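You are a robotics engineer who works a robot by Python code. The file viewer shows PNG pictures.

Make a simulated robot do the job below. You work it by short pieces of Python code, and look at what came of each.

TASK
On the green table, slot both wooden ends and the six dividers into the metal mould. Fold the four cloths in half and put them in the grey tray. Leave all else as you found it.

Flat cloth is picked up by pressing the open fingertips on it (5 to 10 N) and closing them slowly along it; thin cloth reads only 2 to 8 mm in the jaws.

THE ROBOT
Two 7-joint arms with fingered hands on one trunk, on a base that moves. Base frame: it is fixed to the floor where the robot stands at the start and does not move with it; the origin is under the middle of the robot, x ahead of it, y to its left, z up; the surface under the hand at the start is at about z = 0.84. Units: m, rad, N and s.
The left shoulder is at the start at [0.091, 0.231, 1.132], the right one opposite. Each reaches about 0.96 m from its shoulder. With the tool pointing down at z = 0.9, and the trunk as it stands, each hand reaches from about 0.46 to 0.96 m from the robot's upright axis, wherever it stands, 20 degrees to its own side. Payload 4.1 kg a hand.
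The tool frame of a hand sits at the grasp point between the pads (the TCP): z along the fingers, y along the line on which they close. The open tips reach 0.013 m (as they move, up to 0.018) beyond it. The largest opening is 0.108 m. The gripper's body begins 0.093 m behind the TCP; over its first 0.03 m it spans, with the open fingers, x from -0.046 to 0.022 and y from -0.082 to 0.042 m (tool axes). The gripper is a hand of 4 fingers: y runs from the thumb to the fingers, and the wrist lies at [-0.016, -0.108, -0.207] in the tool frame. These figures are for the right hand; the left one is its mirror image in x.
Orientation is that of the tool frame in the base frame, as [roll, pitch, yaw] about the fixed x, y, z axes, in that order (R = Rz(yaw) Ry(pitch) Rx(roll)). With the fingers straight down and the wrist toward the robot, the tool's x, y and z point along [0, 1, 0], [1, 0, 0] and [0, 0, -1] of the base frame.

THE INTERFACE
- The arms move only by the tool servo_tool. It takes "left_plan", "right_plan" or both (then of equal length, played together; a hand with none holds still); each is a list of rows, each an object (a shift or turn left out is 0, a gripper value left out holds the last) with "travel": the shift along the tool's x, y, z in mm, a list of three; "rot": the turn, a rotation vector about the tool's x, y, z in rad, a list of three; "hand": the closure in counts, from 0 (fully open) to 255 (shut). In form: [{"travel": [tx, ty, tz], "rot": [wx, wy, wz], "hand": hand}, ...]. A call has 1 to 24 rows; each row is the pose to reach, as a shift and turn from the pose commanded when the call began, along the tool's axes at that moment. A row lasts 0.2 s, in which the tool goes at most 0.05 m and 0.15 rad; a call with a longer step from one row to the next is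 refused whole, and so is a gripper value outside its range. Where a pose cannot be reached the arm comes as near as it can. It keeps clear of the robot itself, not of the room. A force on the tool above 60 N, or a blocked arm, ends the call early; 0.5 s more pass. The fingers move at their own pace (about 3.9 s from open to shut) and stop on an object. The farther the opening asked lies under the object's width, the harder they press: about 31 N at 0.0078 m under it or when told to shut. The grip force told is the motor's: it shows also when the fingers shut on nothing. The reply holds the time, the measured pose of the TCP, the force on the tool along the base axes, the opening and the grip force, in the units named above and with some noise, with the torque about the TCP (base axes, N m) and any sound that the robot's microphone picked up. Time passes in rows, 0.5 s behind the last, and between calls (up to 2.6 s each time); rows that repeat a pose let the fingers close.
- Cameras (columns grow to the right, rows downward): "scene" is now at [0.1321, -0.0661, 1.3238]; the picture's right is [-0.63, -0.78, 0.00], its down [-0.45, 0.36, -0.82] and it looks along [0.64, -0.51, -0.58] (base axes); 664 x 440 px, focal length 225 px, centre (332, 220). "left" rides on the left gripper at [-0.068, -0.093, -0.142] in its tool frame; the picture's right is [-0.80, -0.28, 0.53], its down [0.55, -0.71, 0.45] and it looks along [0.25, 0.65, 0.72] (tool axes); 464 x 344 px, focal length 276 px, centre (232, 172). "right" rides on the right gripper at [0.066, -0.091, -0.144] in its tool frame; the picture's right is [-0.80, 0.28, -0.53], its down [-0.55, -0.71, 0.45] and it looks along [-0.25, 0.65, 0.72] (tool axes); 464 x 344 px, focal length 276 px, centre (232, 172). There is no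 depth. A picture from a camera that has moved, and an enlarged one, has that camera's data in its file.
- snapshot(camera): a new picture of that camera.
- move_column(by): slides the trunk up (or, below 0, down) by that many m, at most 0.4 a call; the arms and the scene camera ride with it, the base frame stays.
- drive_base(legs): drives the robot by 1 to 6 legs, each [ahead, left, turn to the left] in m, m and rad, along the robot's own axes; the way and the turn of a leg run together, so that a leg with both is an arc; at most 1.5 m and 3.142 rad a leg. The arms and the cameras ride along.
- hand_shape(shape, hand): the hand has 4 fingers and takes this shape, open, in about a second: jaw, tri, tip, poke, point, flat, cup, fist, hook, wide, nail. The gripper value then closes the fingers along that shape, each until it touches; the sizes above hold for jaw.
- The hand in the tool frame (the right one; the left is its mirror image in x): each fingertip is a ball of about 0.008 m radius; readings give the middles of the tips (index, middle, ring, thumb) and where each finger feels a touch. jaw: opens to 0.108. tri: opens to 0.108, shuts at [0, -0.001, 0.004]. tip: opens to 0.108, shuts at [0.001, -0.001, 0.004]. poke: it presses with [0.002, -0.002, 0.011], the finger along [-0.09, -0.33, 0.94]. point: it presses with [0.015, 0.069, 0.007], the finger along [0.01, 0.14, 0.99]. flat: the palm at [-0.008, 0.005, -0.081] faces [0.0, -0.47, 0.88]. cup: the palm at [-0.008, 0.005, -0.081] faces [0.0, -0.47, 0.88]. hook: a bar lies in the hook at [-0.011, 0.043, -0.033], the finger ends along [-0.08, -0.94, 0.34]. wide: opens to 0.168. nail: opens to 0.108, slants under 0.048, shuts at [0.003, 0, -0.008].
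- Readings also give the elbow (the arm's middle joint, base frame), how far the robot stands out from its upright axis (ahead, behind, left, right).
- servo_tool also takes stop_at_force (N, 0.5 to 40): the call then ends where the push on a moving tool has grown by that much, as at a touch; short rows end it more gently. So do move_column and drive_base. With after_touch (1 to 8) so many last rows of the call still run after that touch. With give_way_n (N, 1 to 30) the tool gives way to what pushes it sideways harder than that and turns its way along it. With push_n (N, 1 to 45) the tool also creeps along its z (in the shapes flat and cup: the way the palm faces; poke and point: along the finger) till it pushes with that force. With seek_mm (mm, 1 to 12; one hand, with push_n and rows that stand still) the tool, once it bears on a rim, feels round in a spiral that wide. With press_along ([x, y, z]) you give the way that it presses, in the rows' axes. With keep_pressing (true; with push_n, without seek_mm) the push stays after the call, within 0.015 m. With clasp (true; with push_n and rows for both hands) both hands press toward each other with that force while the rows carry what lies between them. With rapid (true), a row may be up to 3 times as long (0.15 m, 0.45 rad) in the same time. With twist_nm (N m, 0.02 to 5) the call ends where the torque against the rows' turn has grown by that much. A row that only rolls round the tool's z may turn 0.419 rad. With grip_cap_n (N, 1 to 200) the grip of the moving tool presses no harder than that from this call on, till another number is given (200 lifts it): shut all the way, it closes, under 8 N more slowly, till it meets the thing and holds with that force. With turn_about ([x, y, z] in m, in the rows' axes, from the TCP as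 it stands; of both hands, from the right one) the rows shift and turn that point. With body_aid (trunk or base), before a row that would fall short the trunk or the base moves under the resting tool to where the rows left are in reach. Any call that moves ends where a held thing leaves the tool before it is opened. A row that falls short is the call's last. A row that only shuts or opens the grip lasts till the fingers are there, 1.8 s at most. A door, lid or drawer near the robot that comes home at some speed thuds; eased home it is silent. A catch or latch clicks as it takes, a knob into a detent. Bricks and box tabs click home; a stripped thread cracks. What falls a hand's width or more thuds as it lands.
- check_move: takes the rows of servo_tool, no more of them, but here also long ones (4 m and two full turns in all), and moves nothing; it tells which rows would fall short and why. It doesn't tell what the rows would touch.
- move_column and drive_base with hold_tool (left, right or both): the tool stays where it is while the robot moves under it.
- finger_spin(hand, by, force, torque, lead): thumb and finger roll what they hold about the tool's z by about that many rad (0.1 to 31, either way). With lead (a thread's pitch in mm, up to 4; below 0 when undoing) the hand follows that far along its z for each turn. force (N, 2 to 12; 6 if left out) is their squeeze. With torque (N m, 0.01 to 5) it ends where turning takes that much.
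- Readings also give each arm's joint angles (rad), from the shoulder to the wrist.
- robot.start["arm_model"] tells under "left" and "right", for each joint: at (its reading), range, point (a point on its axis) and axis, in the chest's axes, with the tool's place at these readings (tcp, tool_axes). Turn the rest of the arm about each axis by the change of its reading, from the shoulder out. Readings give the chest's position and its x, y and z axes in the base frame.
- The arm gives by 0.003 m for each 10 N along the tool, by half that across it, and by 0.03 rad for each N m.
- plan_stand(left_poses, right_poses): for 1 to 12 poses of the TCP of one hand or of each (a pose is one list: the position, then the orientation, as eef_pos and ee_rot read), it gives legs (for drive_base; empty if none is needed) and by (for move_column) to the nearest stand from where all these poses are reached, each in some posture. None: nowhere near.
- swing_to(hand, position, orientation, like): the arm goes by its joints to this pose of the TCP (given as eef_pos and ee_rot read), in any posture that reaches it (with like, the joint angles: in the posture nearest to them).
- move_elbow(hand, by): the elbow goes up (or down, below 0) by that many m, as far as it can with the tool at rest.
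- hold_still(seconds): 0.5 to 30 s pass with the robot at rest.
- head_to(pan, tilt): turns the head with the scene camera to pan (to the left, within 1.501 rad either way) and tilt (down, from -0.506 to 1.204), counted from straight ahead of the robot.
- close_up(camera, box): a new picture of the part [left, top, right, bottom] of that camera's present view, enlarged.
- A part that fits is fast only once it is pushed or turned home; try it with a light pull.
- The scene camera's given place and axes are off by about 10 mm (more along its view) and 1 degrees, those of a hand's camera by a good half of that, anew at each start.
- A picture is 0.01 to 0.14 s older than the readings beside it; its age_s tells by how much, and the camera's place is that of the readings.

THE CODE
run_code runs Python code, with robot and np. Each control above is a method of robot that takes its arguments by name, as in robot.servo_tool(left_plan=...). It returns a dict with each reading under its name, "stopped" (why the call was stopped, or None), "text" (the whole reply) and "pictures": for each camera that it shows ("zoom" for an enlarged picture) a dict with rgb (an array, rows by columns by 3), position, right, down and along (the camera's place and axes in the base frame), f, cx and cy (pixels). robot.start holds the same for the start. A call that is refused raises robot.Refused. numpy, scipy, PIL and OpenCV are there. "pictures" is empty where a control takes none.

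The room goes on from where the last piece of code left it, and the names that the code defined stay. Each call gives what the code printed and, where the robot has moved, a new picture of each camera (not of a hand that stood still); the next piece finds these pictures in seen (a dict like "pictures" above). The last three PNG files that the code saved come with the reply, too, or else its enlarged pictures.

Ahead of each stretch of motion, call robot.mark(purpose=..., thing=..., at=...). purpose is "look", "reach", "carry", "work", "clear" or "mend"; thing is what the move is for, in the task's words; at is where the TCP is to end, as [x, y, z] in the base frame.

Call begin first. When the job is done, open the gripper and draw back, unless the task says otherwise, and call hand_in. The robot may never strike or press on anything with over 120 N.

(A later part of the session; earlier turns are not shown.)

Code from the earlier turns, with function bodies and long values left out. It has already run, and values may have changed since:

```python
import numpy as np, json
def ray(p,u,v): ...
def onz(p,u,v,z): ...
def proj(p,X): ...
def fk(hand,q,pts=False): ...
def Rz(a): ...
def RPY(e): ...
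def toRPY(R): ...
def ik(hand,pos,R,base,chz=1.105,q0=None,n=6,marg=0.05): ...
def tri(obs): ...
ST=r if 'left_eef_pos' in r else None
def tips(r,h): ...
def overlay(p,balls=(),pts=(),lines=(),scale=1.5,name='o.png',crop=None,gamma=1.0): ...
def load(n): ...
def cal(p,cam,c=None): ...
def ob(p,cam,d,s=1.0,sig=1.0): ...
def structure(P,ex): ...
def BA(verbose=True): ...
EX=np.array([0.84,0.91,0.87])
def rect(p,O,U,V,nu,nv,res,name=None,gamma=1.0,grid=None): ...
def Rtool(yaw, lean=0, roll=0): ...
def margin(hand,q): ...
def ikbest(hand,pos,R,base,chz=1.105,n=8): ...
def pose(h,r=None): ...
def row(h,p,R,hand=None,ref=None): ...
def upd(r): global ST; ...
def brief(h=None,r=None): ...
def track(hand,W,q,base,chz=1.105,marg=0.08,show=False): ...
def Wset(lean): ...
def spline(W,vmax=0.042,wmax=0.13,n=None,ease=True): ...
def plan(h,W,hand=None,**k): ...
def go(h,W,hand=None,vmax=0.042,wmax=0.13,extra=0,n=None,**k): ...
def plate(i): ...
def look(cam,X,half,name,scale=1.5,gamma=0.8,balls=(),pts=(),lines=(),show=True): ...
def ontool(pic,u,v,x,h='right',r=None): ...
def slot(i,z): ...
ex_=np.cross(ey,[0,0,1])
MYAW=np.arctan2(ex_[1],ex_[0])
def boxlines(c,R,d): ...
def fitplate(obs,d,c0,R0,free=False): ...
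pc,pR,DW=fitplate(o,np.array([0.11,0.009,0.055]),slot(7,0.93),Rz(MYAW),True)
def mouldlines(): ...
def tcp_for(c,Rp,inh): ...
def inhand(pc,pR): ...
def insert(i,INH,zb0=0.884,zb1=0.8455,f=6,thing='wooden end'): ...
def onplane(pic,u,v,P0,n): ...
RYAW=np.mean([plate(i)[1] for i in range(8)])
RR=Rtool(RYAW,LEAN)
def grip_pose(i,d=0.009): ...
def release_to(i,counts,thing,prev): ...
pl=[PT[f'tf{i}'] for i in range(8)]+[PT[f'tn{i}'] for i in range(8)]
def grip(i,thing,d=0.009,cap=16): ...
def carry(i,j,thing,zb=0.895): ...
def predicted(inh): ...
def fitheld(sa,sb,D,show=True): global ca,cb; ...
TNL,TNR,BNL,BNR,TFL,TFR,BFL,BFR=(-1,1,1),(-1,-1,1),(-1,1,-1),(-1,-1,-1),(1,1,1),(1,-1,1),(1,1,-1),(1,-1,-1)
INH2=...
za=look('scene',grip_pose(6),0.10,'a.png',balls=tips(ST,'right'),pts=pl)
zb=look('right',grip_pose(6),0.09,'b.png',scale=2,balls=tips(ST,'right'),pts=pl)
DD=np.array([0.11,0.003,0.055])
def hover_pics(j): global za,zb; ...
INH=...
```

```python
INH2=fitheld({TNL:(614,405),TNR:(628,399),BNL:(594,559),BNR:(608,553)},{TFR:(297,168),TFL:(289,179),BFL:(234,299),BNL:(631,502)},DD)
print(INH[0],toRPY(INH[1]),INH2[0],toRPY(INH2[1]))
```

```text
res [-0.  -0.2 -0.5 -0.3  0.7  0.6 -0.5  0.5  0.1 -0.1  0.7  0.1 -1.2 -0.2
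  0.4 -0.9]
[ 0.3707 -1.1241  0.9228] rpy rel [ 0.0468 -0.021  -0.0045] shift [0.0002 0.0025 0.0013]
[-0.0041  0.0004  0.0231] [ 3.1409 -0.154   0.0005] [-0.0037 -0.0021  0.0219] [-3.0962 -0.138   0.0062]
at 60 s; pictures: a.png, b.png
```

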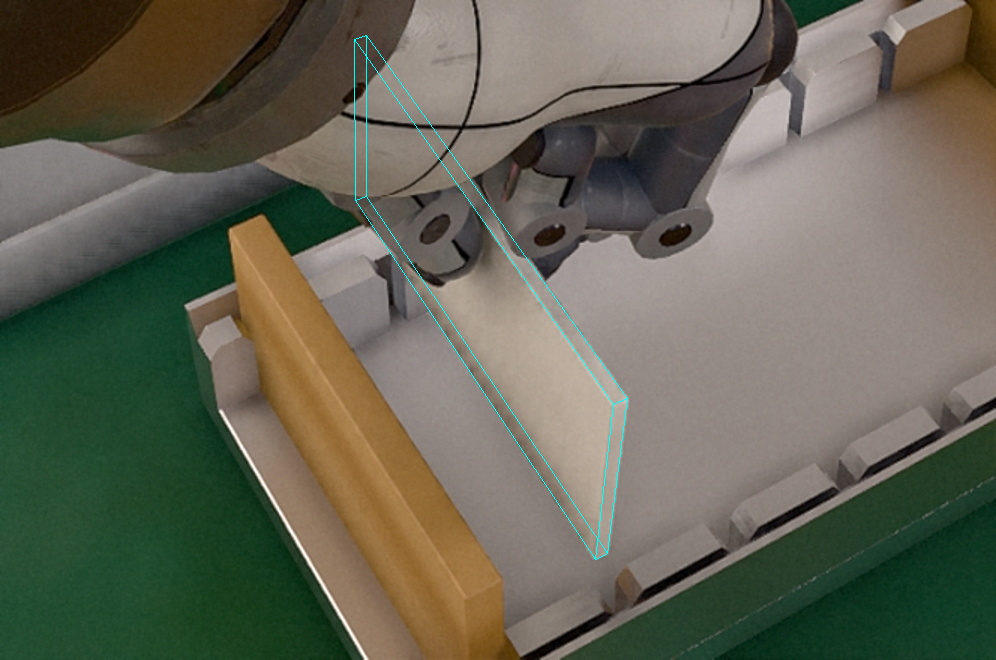

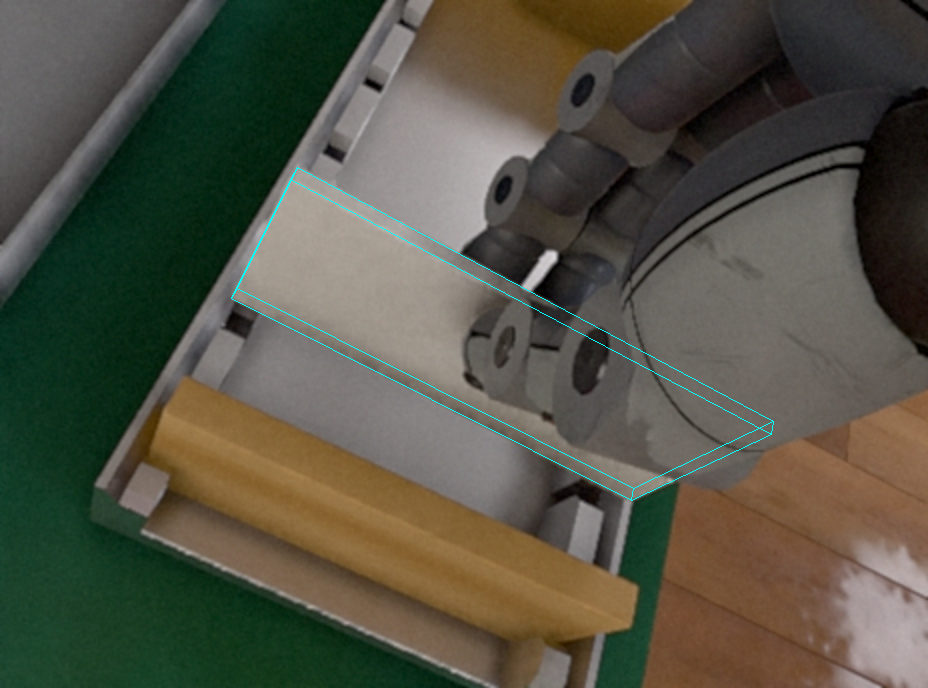

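```python
INH=INH2; INHD=INH2
c,Rp=insert(1,INH,zb1=0.849,thing='divider')
za=look('scene',slot(1,0.88),0.11,'a.png',lines=boxlines(slot(1,0.8785),Rz(MYAW),DD))
zb=look('right',slot(1,0.88),0.11,'b.png',scale=2,lines=boxlines(slot(1,0.8785),Rz(MYAW),DD))
```

```text
STOPPED stopped in row 9 (right hand): the force on the tool changed by as much as was asked; the commanded pose now lies on the row's line, as far along as the tool got
right t 62.6 pos [0.3717, -1.1288, 0.9177] rot [3.098, -0.131, -0.017] F [0.1, -0.6, 0.2] w 0.0009 grip 15.5 q [2.065, 0.805, -2.007, 2.248, -1.415, 1.567, 0.122]
   right_touch : [[0.0101, 0.0016, 0.0037], [-0.0103, 0.0022, 0.0031], None, [0.0009, -0.0021, 0.0026]]
   right joints allow a turn about the tool's z of : [3.316, -0.698]
   stopped in row 9 (right hand) : the force on the tool changed by as much as was asked; the commanded pose now lies on the row's line, as far along as the tool got
bottom z 0.8679316089408957 rel [0.0005 0.0003 0.    ]
at 63 s; pictures: scene, right, a.png, b.png
```

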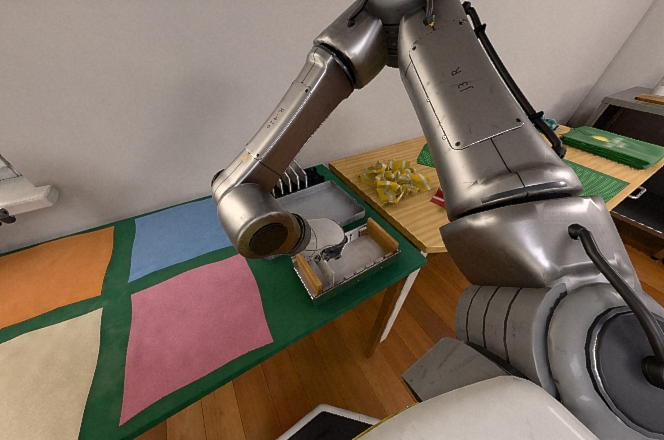

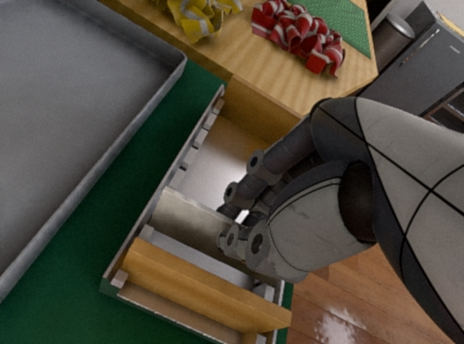

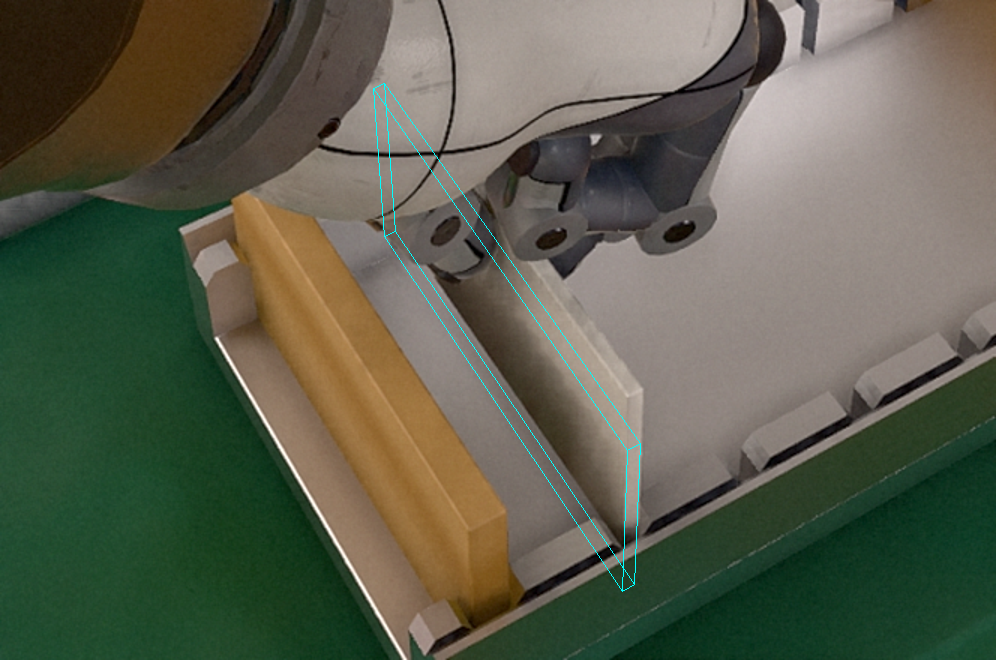

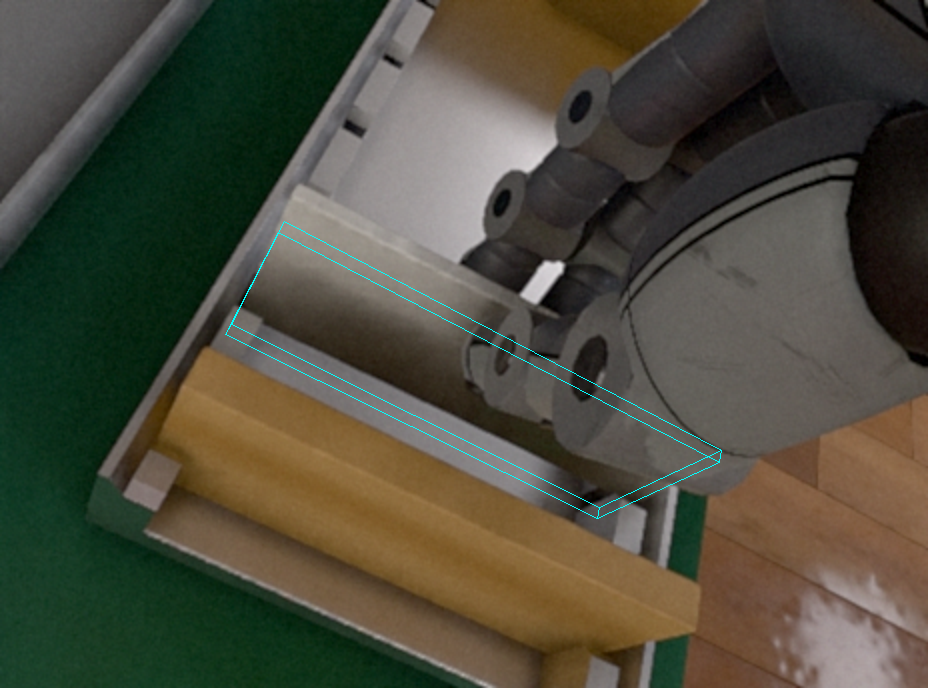

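```python
c,Rp=predicted(INH)
za=look('scene',slot(1,0.875)-0.052*ex_,0.035,'a.png',lines=boxlines(c,Rp,DD))
zb=look('right',slot(1,0.875)+0.052*ex_,0.035,'b.png',scale=2,gamma=0.6)
zc_=look('right',slot(1,0.875)-0.052*ex_,0.035,'c.png',scale=2,gamma=0.6)
print(Rz(MYAW).T@(c-slot(1,c[2])),toRPY(Rz(MYAW).T@Rp),ST['right_ft_torque'])
```

```text
[0.0005 0.0003 0.    ] [ 0.003   0.0066 -0.0045] [0.13, -0.05, -0.11]
at 63 s; pictures: a.png, b.png, c.png
```

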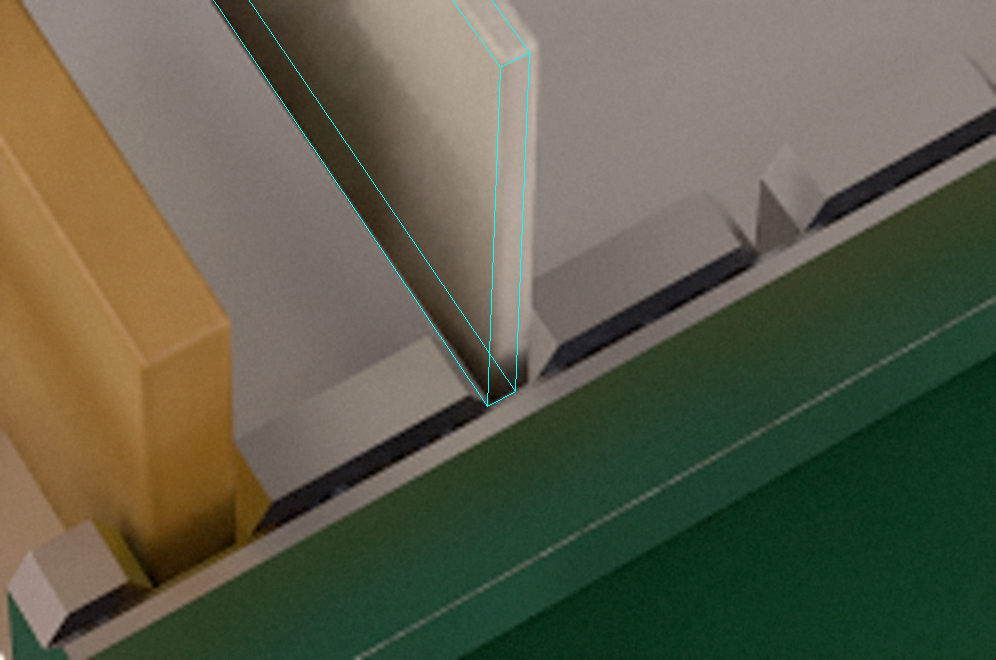

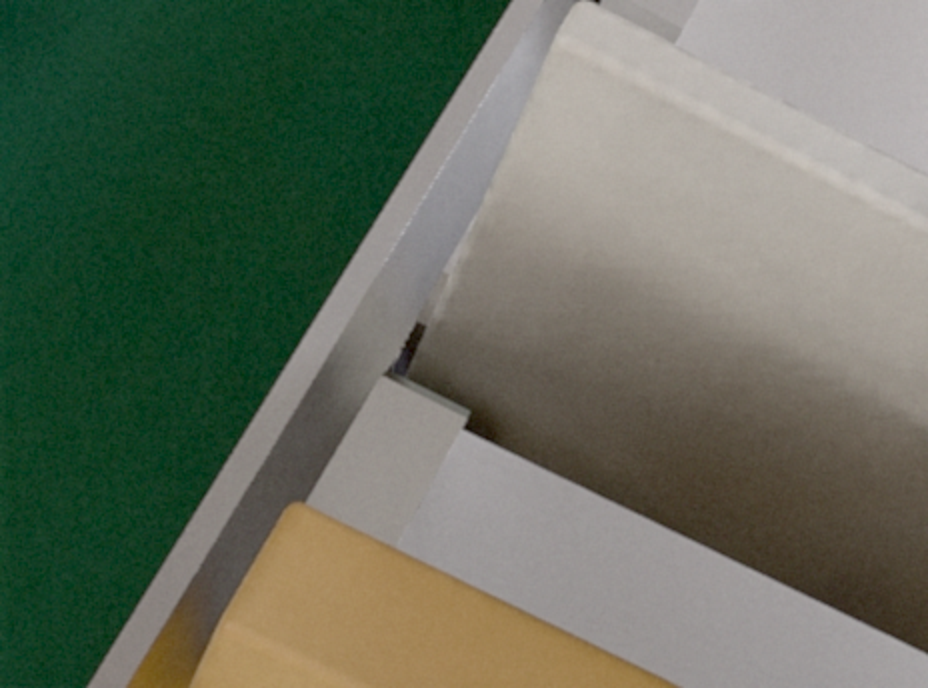

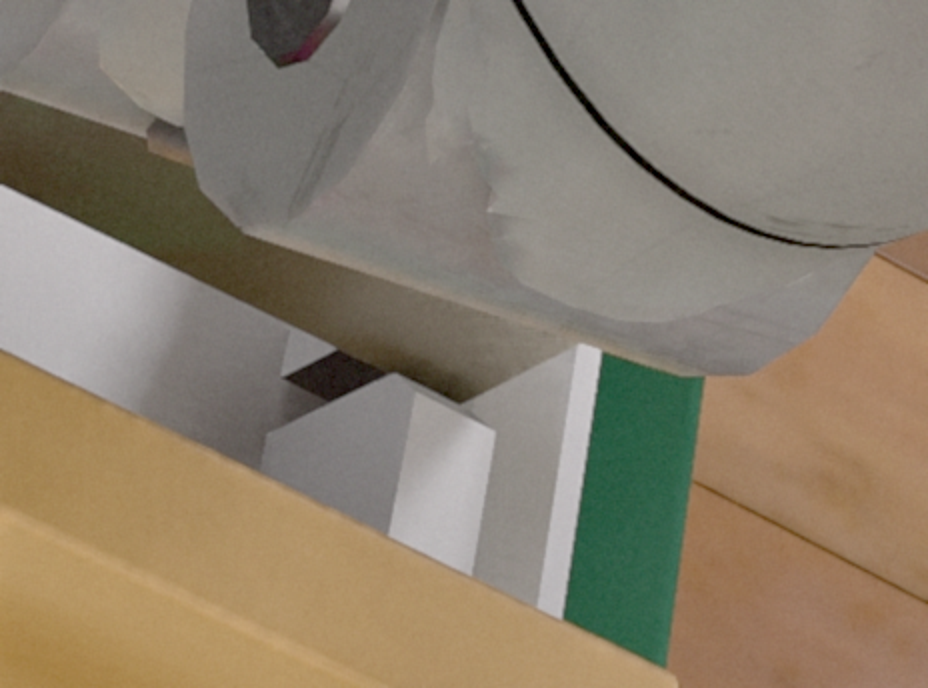

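```python
p,R=pose('right')
robot.mark(purpose='work',thing='divider',at=list(p-[0,0,0.017]))
r=upd(robot.servo_tool(right_plan=[dict(travel=[0,0,0])]*8,push_n=8,press_along=list(R.T@[0,0,-1]))); brief('right'); print(ST['right_ft_torque'])
c,Rp=predicted(INH); print(c[2]-0.0275,Rz(MYAW).T@(c-slot(1,c[2])),toRPY(Rz(MYAW).T@Rp))
za=look('scene',slot(1,0.88),0.11,'a.png',lines=boxlines(slot(1,0.8785),Rz(MYAW),DD))
zb=look('right',slot(1,0.88),0.11,'b.png',scale=2,lines=boxlines(slot(1,0.8785),Rz(MYAW),DD))
```

```text
right t 64.7 pos [0.3713, -1.1291, 0.9083] rot [3.098, -0.131, -0.017] F [-0.3, -1.0, 0.8] w 0.0012 grip 16.0 q [2.046, 0.791, -2.014, 2.248, -1.433, 1.559, 0.141]
   left_mean force : [0.67, -1.29, -0.99]
   right_mean force : [0.47, -0.63, 1.25]
   right_touch : [[0.0083, 0.0018, 0.0041], [-0.0104, 0.0014, 0.0025], None, [0.0013, -0.0019, 0.0039]]
   right joints allow a turn about the tool's z of : [3.316, -0.698]
[0.3, -0.19, -0.06]
0.8585316089408958 [ 0.0001 -0.      0.    ] [ 0.003   0.0066 -0.0045]
at 65 s; pictures: scene, right, a.png, b.png
```

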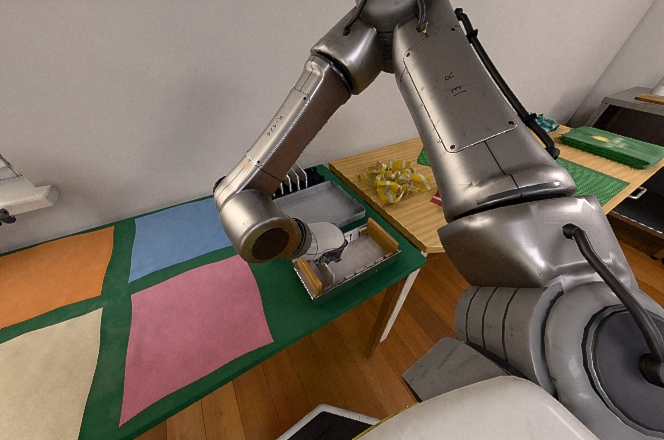

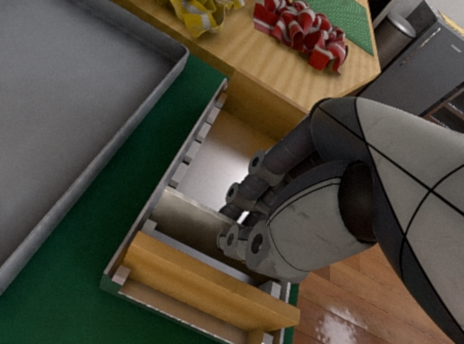

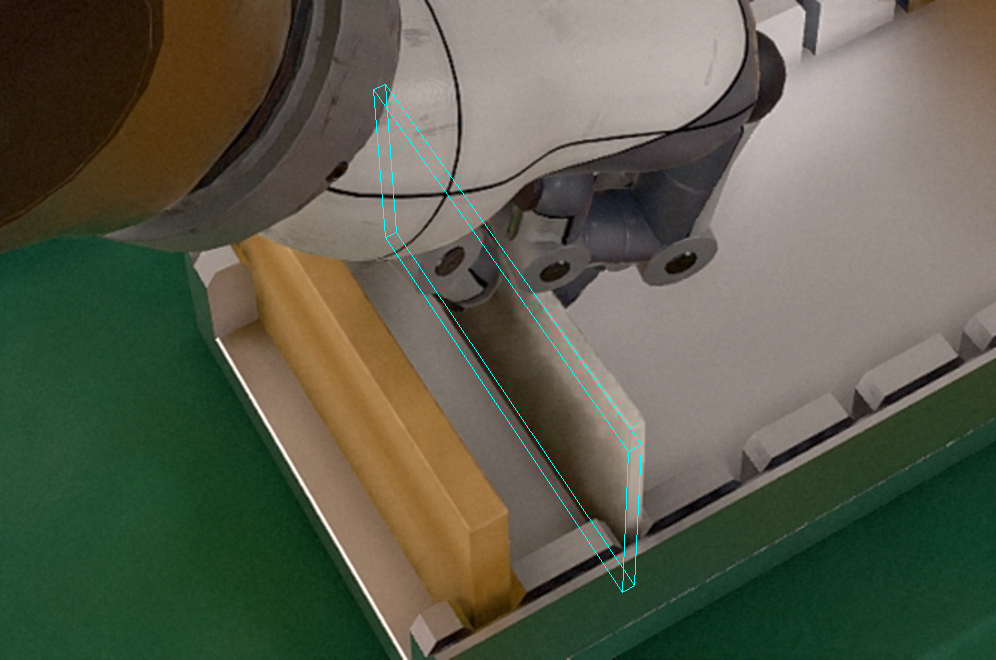

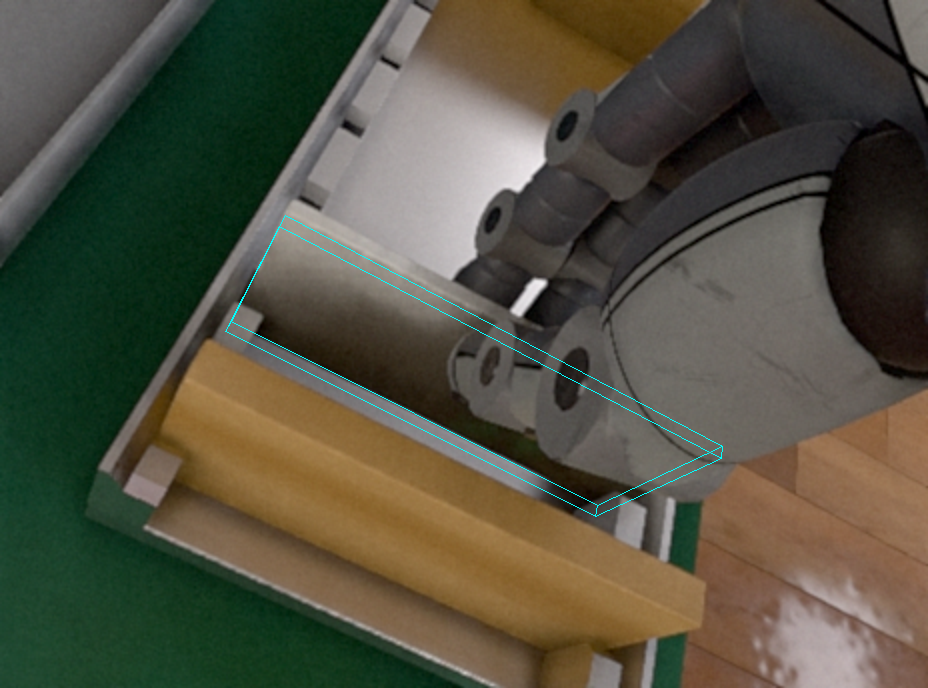

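```python
def seat(j,INH,zb=0.849,f=8):
    p,R=pose('right'); c,Rp=predicted(INH); dz=zb-(c[2]-0.0275)
    n=max(2,int(np.ceil(-dz/0.004)))
    r=upd(robot.servo_tool(right_plan=[row('right',p+[0,0,dz*s],R) for s in np.linspace(0,1,n+1)[1:]],stop_at_force=f)); brief('right')
    c,Rp=predicted(INH); print(c[2]-0.0275,Rz(MYAW).T@(c-slot(j,c[2])),toRPY(Rz(MYAW).T@Rp))
seat(1,INH)
za=look('scene',slot(1,0.88),0.11,'a.png',lines=boxlines(slot(1,0.8785),Rz(MYAW),DD))
```

```text
STOPPED stopped in row 3 (right hand): the force on the tool changed by as much as was asked; the commanded pose now lies on the row's line, as far along as the tool got
right t 66.3 pos [0.371, -1.1287, 0.9011] rot [3.098, -0.132, -0.019] F [-1.1, -1.0, 3.8] w 0.0017 grip 15.9 q [2.03, 0.778, -2.018, 2.244, -1.445, 1.553, 0.155]
   right_touch : [[0.0092, 0.0022, 0.0037], [-0.0105, 0.0015, 0.0028], None, [0.0005, -0.0036, 0.003]]
   right joints allow a turn about the tool's z of : [3.316, -0.698]
   stopped in row 3 (right hand) : the force on the tool changed by as much as was asked; the commanded pose now lies on the row's line, as far along as the tool got
0.8513308236282608 [-0.0002  0.0004  0.    ] [ 0.003   0.0056 -0.0065]
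at 66 s; pictures: scene, right, a.png
```

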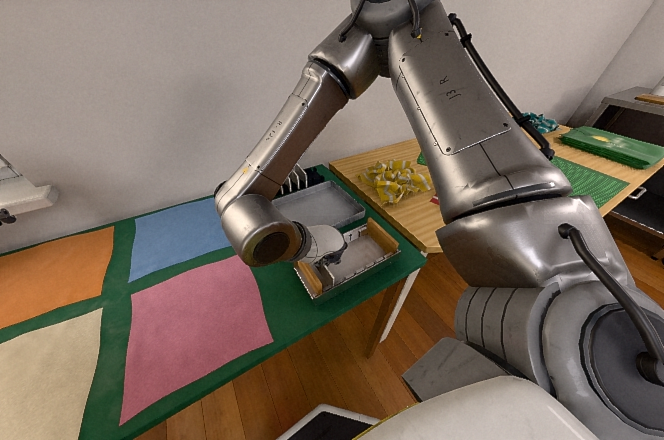

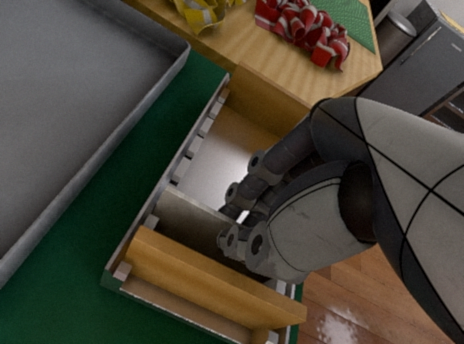

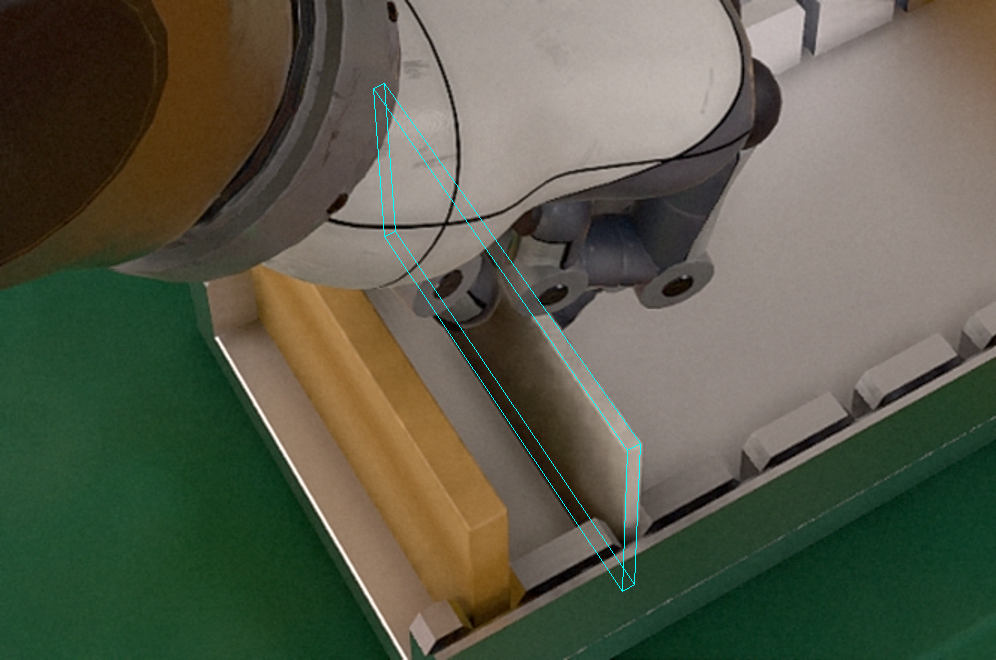

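```python
def carry(i,j,thing,zb=0.893,inh=None):
    p,R=pose('right')
    c=plate(i)[0].copy(); c[2]=EX[1]-0.0275
    i0=inhand(c,Rz(RYAW))
    inh=(i0[0]+[0.0004,-0.0022,-0.001],RPY([0.03,-0.018,0.008])@i0[1])
    tp,Rb=tcp_for(slot(j,zb+0.0275),Rz(MYAW),inh)
    robot.mark(purpose='carry',thing=thing,at=list(tp-[0,0,zb-0.851]))
    lift=[row('right',p+[0,0,z],R) for z in (0.004,0.012,0.025,0.045)]
    mid=(p+tp)/2; mid[2]=0.978
    S=spline([(p+[0,0,0.045],R),(p+[-0.010,0,0.068],R),(mid,Rb),(tp*[1,1,0]+[0.012,0,0.97],Rb),(tp,Rb)],vmax=0.042)
    rows=lift+[row('right',a,b) for a,b,u in S]
    ck=robot.check_move(right_plan=rows)['text'].split('\n')[0]; print(len(rows),ck)
    assert 'every row' in ck
    r=upd(robot.servo_tool(right_plan=rows)); brief('right'); print(ST['right_fingertips'])
    return inh
print(toRPY(RPY([0.03,-0.018,0.008])@RPY([3.1409,-0.154,0.0005])))
release_to(5,225,'divider','divider')
zc_=look('scene',slot(3,0.88),0.17,'c.png',lines=boxlines(slot(7,0.8785),Rz(MYAW),DW)+boxlines(slot(0,0.8785),Rz(MYAW),DW)+boxlines(slot(1,0.8785),Rz(MYAW),DD))
zb=look('right',grip_pose(5),0.09,'b.png',scale=2,balls=tips(ST,'right'),pts=pl)
```

```text
[-3.1119 -0.1719  0.0038]
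right t 68.2 pos [0.371, -1.1294, 0.9007] rot [3.098, -0.131, -0.017] F [-0.7, -1.0, 0.7] w 0.0119 grip 0.0 q [2.028, 0.78, -2.018, 2.246, -1.447, 1.553, 0.155]
   left_mean force : [0.54, -0.34, -0.81]
   right_mean force : [-0.75, -0.97, 1.6]
   right joints allow a turn about the tool's z of : [3.316, -0.698]
13 every row is in reach
right t 71.9 pos [0.7625, -1.274, 0.9283] rot [3.14, -0.155, -0.085] F [-1.4, -1.1, 0.9] w 0.0119 grip 0.1 q [1.763, 0.714, -2.016, 0.775, -1.552, 1.485, -1.089]
   right joints allow a turn about the tool's z of : [0.349, -1.745]
target [ 0.7617 -1.2753  0.927 ] [[0.0089, 0.0146, 0.0039], [-0.0086, 0.0138, 0.0035], [-0.0274, -0.0068, -0.0601], [0.0003, -0.0148, 0.0031]]
at 72 s; pictures: scene, right, c.png, b.png
```

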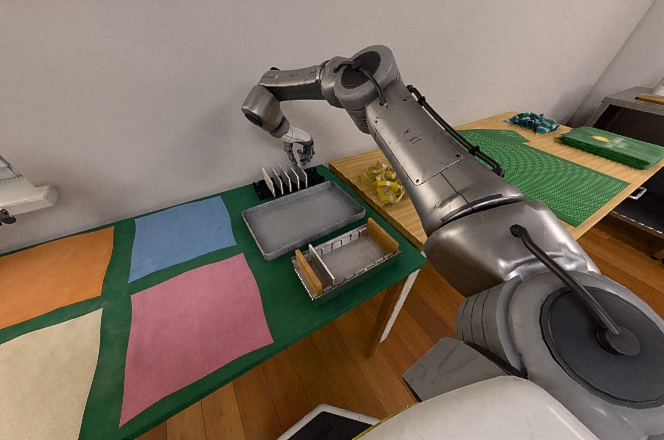

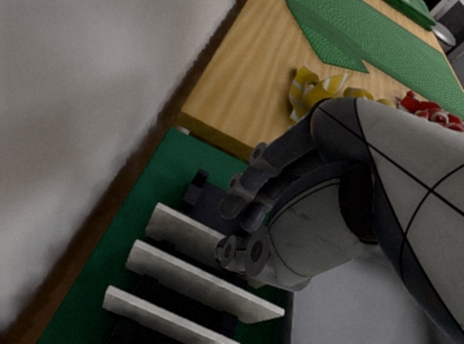

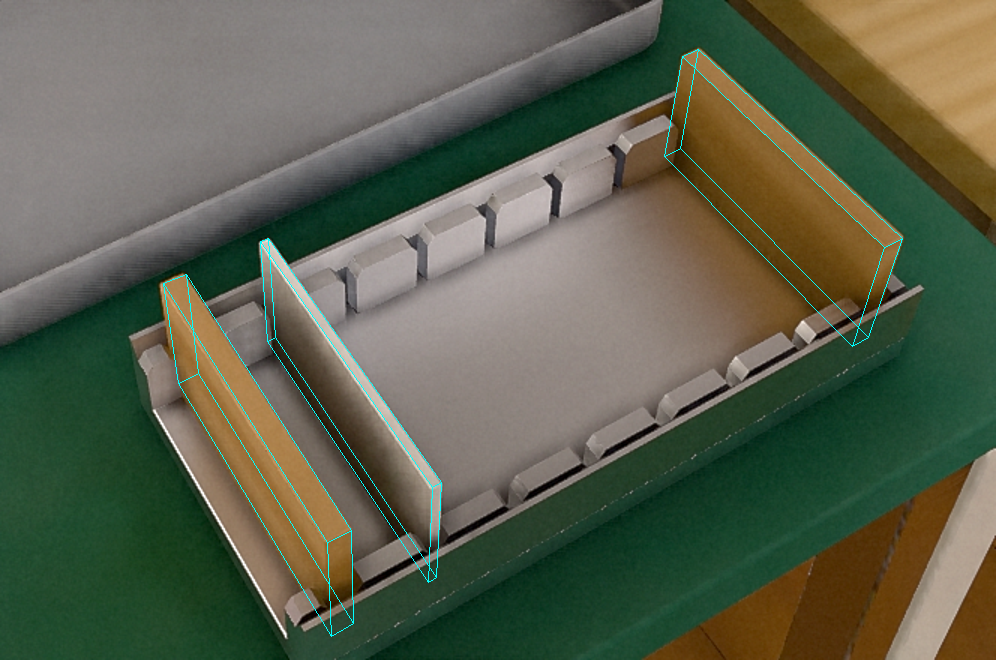

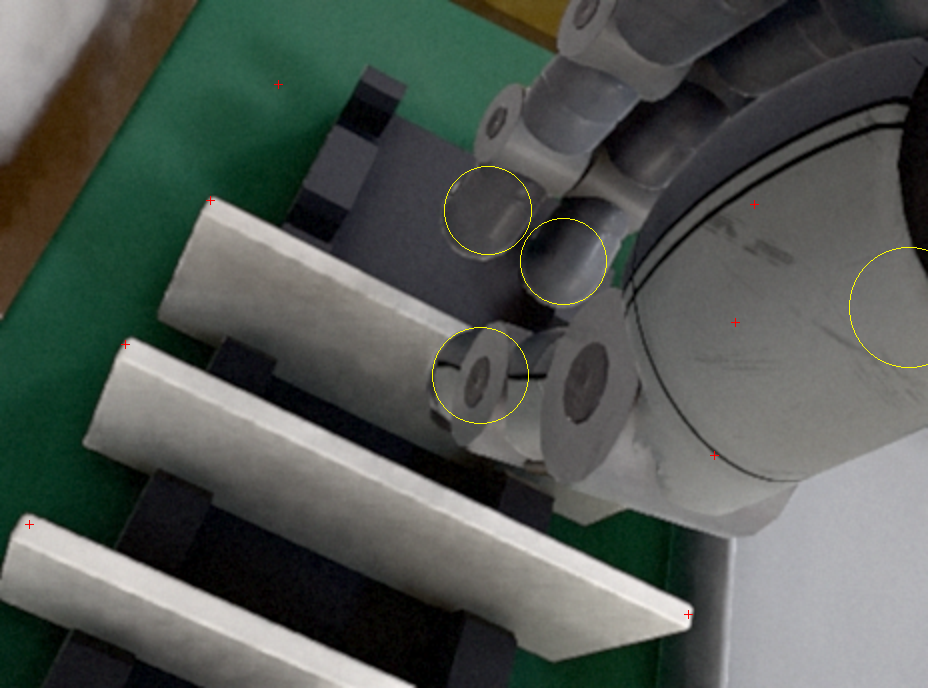

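```python
DINH=[np.array([0.0004,-0.0022,-0.001]),np.array([0.03,0.016,0.008])]
def carry(i,j,thing,zb=0.893):
    p,R=pose('right')
    c=plate(i)[0].copy(); c[2]=EX[1]-0.0275
    i0=inhand(c,Rz(RYAW))
    inh=(i0[0]+DINH[0],RPY(DINH[1])@i0[1])
    tp,Rb=tcp_for(slot(j,zb+0.0275),Rz(MYAW),inh)
    robot.mark(purpose='carry',thing=thing,at=list(tp-[0,0,zb-0.851]))
    lift=[row('right',p+[0,0,z],R) for z in (0.004,0.012,0.025,0.045)]
    mid=(p+tp)/2; mid[2]=0.978
    S=spline([(p+[0,0,0.045],R),(p+[-0.010,0,0.068],R),(mid,Rb),(tp*[1,1,0]+[0.012,0,0.97],Rb),(tp,Rb)],vmax=0.042)
    rows=lift+[row('right',a,b) for a,b,u in S]
    ck=robot.check_move(right_plan=rows)['text'].split('\n')[0]; print(len(rows),ck)
    assert 'every row' in ck
    r=upd(robot.servo_tool(right_plan=rows)); brief('right'); print(ST['right_fingertips'])
    return inh
if grip(5,'divider',d=0.008):
    INH=carry(5,2,'divider'); hover_pics(2)
```

```text
right t 74.1 pos [0.761, -1.2761, 0.9028] rot [-3.14, -0.147, -0.086] F [0.4, 0.1, 1.7] w 0.0119 grip 0.1 q [1.726, 0.707, -2.014, 0.773, -1.557, 1.461, -1.075]
   right joints allow a turn about the tool's z of : [0.349, -1.571]
right t 75.6 pos [0.7609, -1.2762, 0.9026] rot [-3.14, -0.147, -0.086] F [0.4, -0.2, 1.5] w 0.0 grip 15.9 q [1.726, 0.707, -2.014, 0.771, -1.557, 1.461, -1.075]
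   left_mean force : [0.58, -0.93, 1.01]
   right_mean force : [0.46, 0.01, 1.73]
   right_touch : [[0.0084, 0.0021, 0.0039], [-0.0101, 0.0017, 0.0031], None, [0.0007, -0.0027, 0.0031]]
   right joints allow a turn about the tool's z of : [0.349, -1.571]
[[0.0085, 0.0066, 0.004], [-0.0094, 0.0064, 0.0036], [-0.0273, -0.0079, -0.0658], [0.0009, -0.0076, 0.0032]]
16 every row is in reach
right t 79.3 pos [0.3686, -1.1596, 0.9429] rot [3.108, -0.134, -0.016] F [-0.1, -0.1, 2.2] w 0.0003 grip 16.1 q [2.112, 0.942, -2.019, 2.304, -1.428, 1.595, 0.044]
   right_touch : [[0.0091, 0.0023, 0.0044], [-0.0098, 0.0019, 0.0022], None, [0.0009, -0.0023, 0.003]]
   right joints allow a turn about the tool's z of : [3.491, -0.524]
[[0.0085, 0.0066, 0.004], [-0.0094, 0.0064, 0.0036], [-0.0269, -0.0051, -0.0712], [0.0006, -0.0074, 0.003]]
scene [[639.0, 393.0], [652.0, 387.0], [624.0, 550.0], [635.0, 543.0]] hand [[301.0, 181.0], [294.0, 192.0], [239.0, 305.0], [630.0, 503.0]]
at 79 s; pictures: scene, right, a.png, b.png
```

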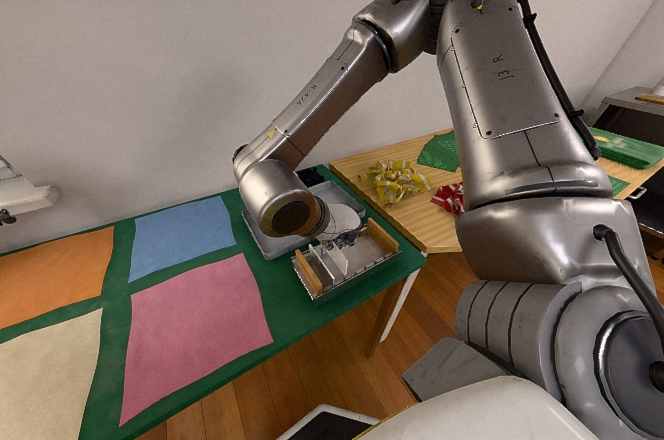

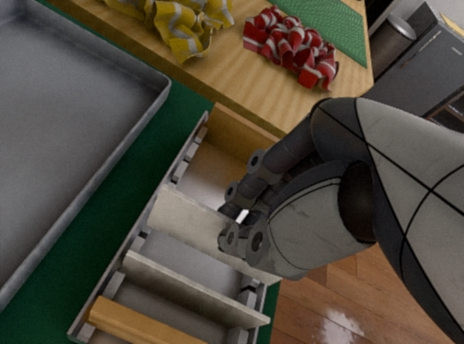

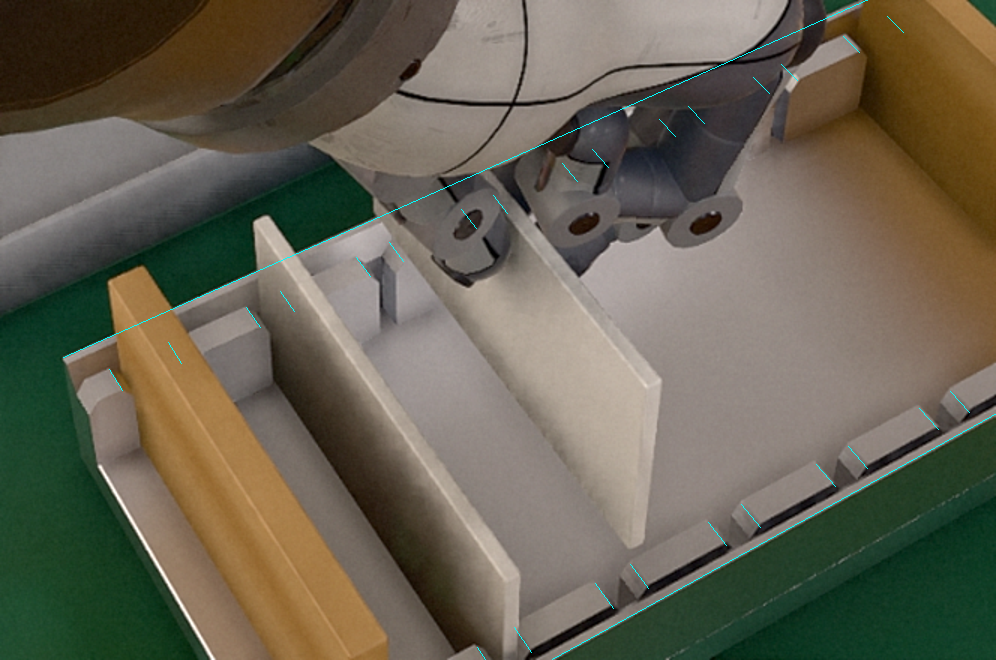

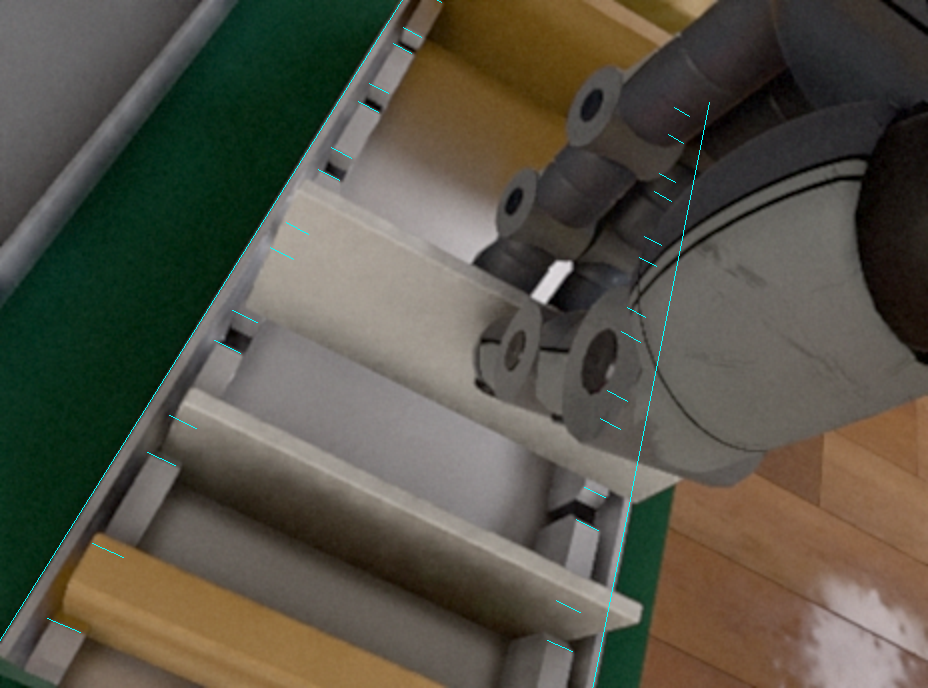

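```python
def finish(j,INH2,zb1=0.849):
    global INH,za
    INH=INH2
    c,Rp=insert(j,INH,zb1=zb1,f=8,thing='divider')
    za=look('scene',slot(j,0.88),0.11,'c.png',lines=boxlines(slot(j,0.8785),Rz(MYAW),DD))
    return c[2]-0.0275
INH2=fitheld({TNL:(648,388),TNR:(662,381),BNL:(630,549),BNR:(643,542)},{TFR:(304,179),TFL:(297,190),BFL:(245,303),BNL:(636,504)},DD)
print(INH2[0],toRPY(INH2[1]))
finish(2,INH2)
```

```text
res [-0.1 -0.2 -1.   0.2  0.5  0.1 -0.3  0.5  0.4 -0.5  0.5 -0.4 -0.5  1.4
  0.1 -1.7]
[ 0.3691 -1.1585  0.9202] rpy rel [0.0097 0.011  0.0014] shift [-0.0008 -0.0012  0.0002]
[-0.0026 -0.0019  0.0226] [-3.0989 -0.1452  0.0024]
right t 82.0 pos [0.3685, -1.1584, 0.9014] rot [3.097, -0.147, -0.014] F [-1.8, 0.4, 8.9] w 0.0003 grip 16.3 q [2.019, 0.86, -2.044, 2.299, -1.511, 1.562, 0.147]
   right_touch : [[0.0087, 0.0012, 0.0038], [-0.0089, 0.0019, 0.0024], None, [0.0014, -0.0019, 0.0028]]
   right joints allow a turn about the tool's z of : [3.491, -0.698]
bottom z 0.8511504925128708 rel [-0.0004  0.0003  0.    ]
at 82 s; pictures: scene, right, a.png, b.png, c.png
```

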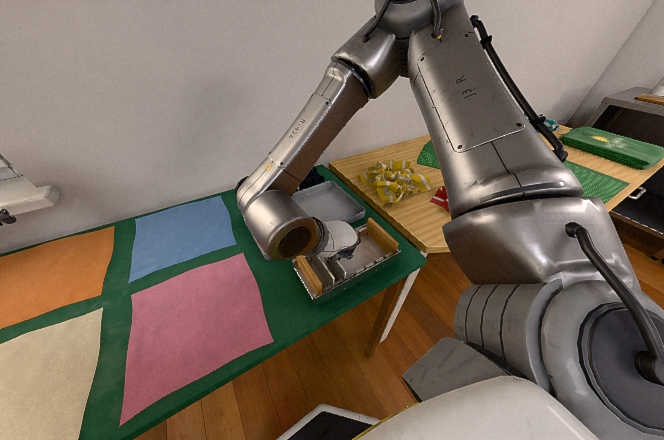

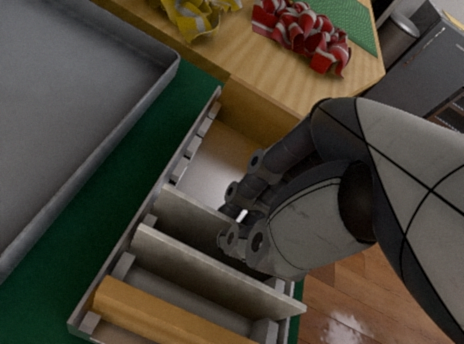

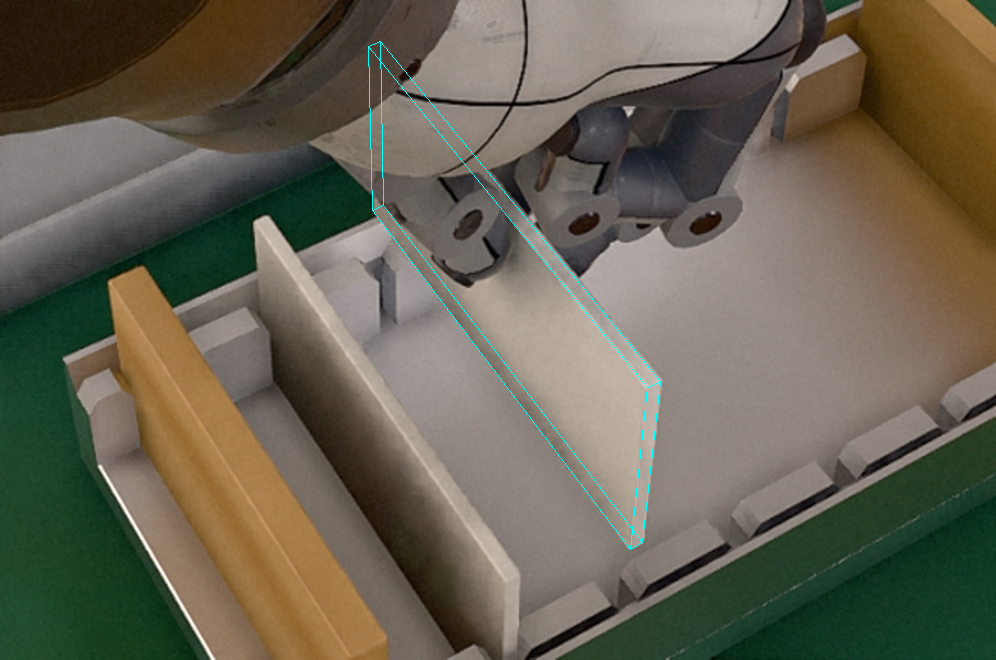

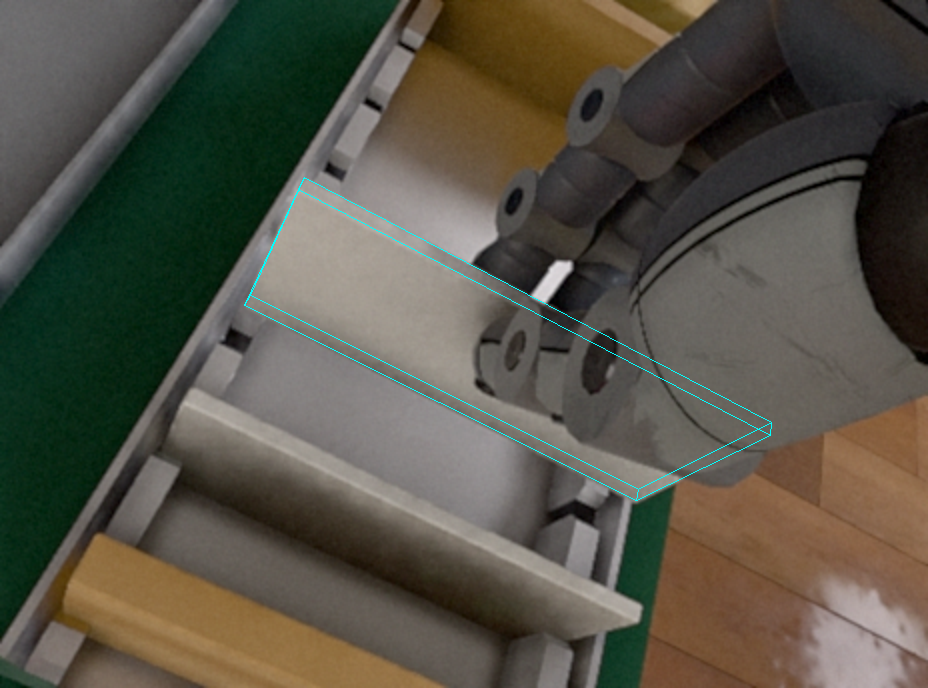

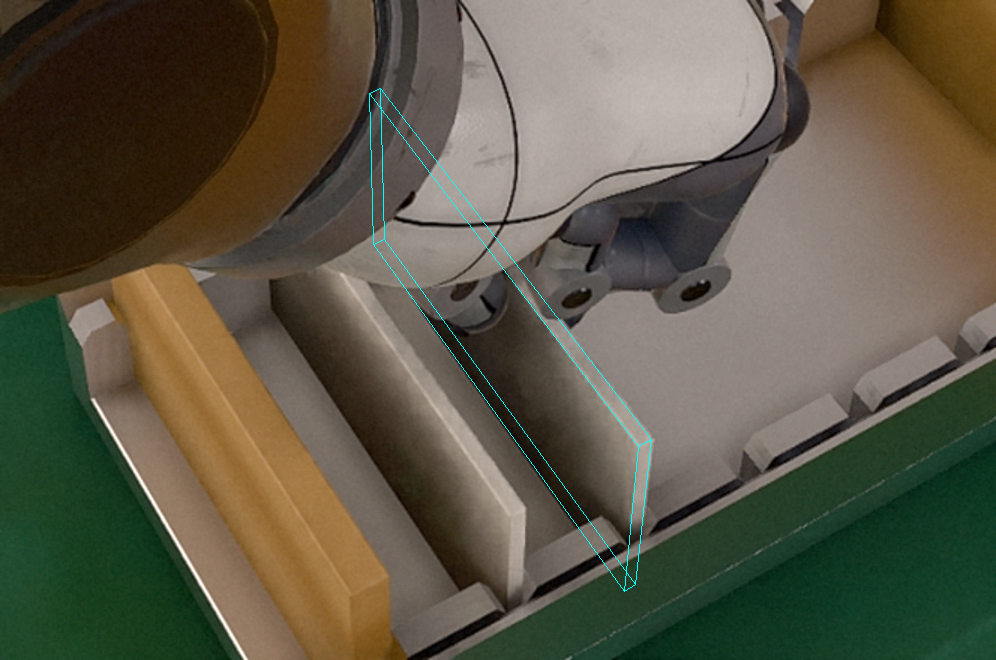

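```python
def release_to(i,counts,thing,prev):
    p,R=pose('right'); fz=ST['right_ft_force'][2]
    robot.mark(purpose='clear',thing=prev,at=list(p+[0,0,0.03]))
    if fz>4: rows=[row('right',p+[0,0,fz*0.00028],R,counts)]*3
    else: rows=[dict(hand=counts)]
    r=upd(robot.servo_tool(right_plan=rows)); brief('right')
    assert ST['right_finger_force']<2
    p,R=pose('right'); tp=grip_pose(i)+[0,0,0.026]
    robot.mark(purpose='reach',thing=thing,at=list(grip_pose(i)))
    lift=[row('right',p+[0,0,z],R) for z in (0.008,0.024)]
    mid=(p+tp)/2; mid[2]=0.955
    S=spline([(p+[0,0,0.024],R),(p+[0.015,0,0.046],R),(mid,RR),(tp+[-0.018,0,0.016],RR),(tp,RR)],vmax=0.045)
    rows=lift+[row('right',a,b) for a,b,u in S]
    ck=robot.check_move(right_plan=rows)['text'].split('\n')[0]; print(len(rows),ck)
    assert 'every row' in ck
    r=upd(robot.servo_tool(right_plan=rows)); brief('right')
def model(js): return sum([boxlines(slot(j,0.8785),Rz(MYAW),DW if j in(0,7) else DD) for j in js],[])
DINH[1]=np.array([0.04,0.010,0.008]); DINH[0]=np.array([0.0,-0.002,-0.001])
release_to(4,225,'divider','divider')
zc_=look('scene',slot(3,0.88),0.17,'c.png',lines=model([0,1,2,7]))
if grip(4,'divider',d=0.008):
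    INH=carry(4,3,'divider'); hover_pics(3)
```

```text
right t 83.1 pos [0.3683, -1.1589, 0.9016] rot [3.097, -0.145, -0.015] F [-1.2, 0.2, 1.5] w 0.0119 grip 0.0 q [2.021, 0.864, -2.042, 2.3, -1.508, 1.564, 0.145]
   left_mean force : [0.32, 0.76, -0.93]
   right_mean force : [-1.62, 0.03, 2.3]
   right joints allow a turn about the tool's z of : [3.491, -0.698]
13 every row is in reach
right t 86.3 pos [0.7643, -1.2465, 0.9267] rot [-3.136, -0.145, -0.09] F [-1.4, -1.5, 0.9] w 0.0133 grip 0.0 q [1.77, 0.665, -2.019, 0.745, -1.522, 1.508, -1.079]
   right joints allow a turn about the tool's z of : [0.349, -1.745]
right t 87.7 pos [0.7654, -1.2448, 0.9017] rot [3.14, -0.155, -0.087] F [-0.4, -1.5, 1.6] w 0.0133 grip 0.0 q [1.738, 0.648, -2.025, 0.749, -1.538, 1.477, -1.044]
   right joints allow a turn about the tool's z of : [0.349, -1.92]
right t 89.2 pos [0.7651, -1.2451, 0.9012] rot [3.14, -0.157, -0.089] F [-0.6, -1.7, 1.9] w 0.0 grip 16.2 q [1.737, 0.649, -2.025, 0.75, -1.538, 1.477, -1.04]
   left_mean force : [0.12, 0.34, 0.54]
   right_mean force : [-0.56, -1.55, 1.63]
   right_touch : [[0.0084, 0.0011, 0.0049], [-0.0107, 0.0012, 0.0034], None, [0.0014, -0.0034, 0.0032]]
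   right joints allow a turn about the tool's z of : [0.349, -1.92]
[[0.009, 0.0055, 0.0051], [-0.01, 0.0066, 0.0037], [-0.0261, -0.0067, -0.0648], [0.0008, -0.0081, 0.0037]]
16 every row is in reach
right t 92.9 pos [0.3692, -1.1892, 0.9439] rot [3.097, -0.143, -0.016] F [-0.4, -0.9, 2.0] w 0.0 grip 16.0 q [2.124, 1.023, -2.063, 2.335, -1.482, 1.606, 0.002]
   right_touch : [[0.0101, -0.0001, 0.0042], [-0.0087, 0.0029, 0.0041], None, [0.0019, -0.0035, 0.0031]]
   right joints allow a turn about the tool's z of : [3.665, -0.524]
[[0.0101, 0.0048, 0.0043], [-0.0076, 0.0072, 0.0042], [-0.027, -0.0041, -0.0709], [0.0006, -0.0097, 0.0029]]
scene [[666.0, 377.0], [679.0, 371.0], [641.0, 543.0], [653.0, 537.0]] hand [[307.0, 177.0], [300.0, 188.0], [245.0, 305.0], [640.0, 500.0]]
at 93 s; pictures: scene, right, c.png, a.png, b.png
```

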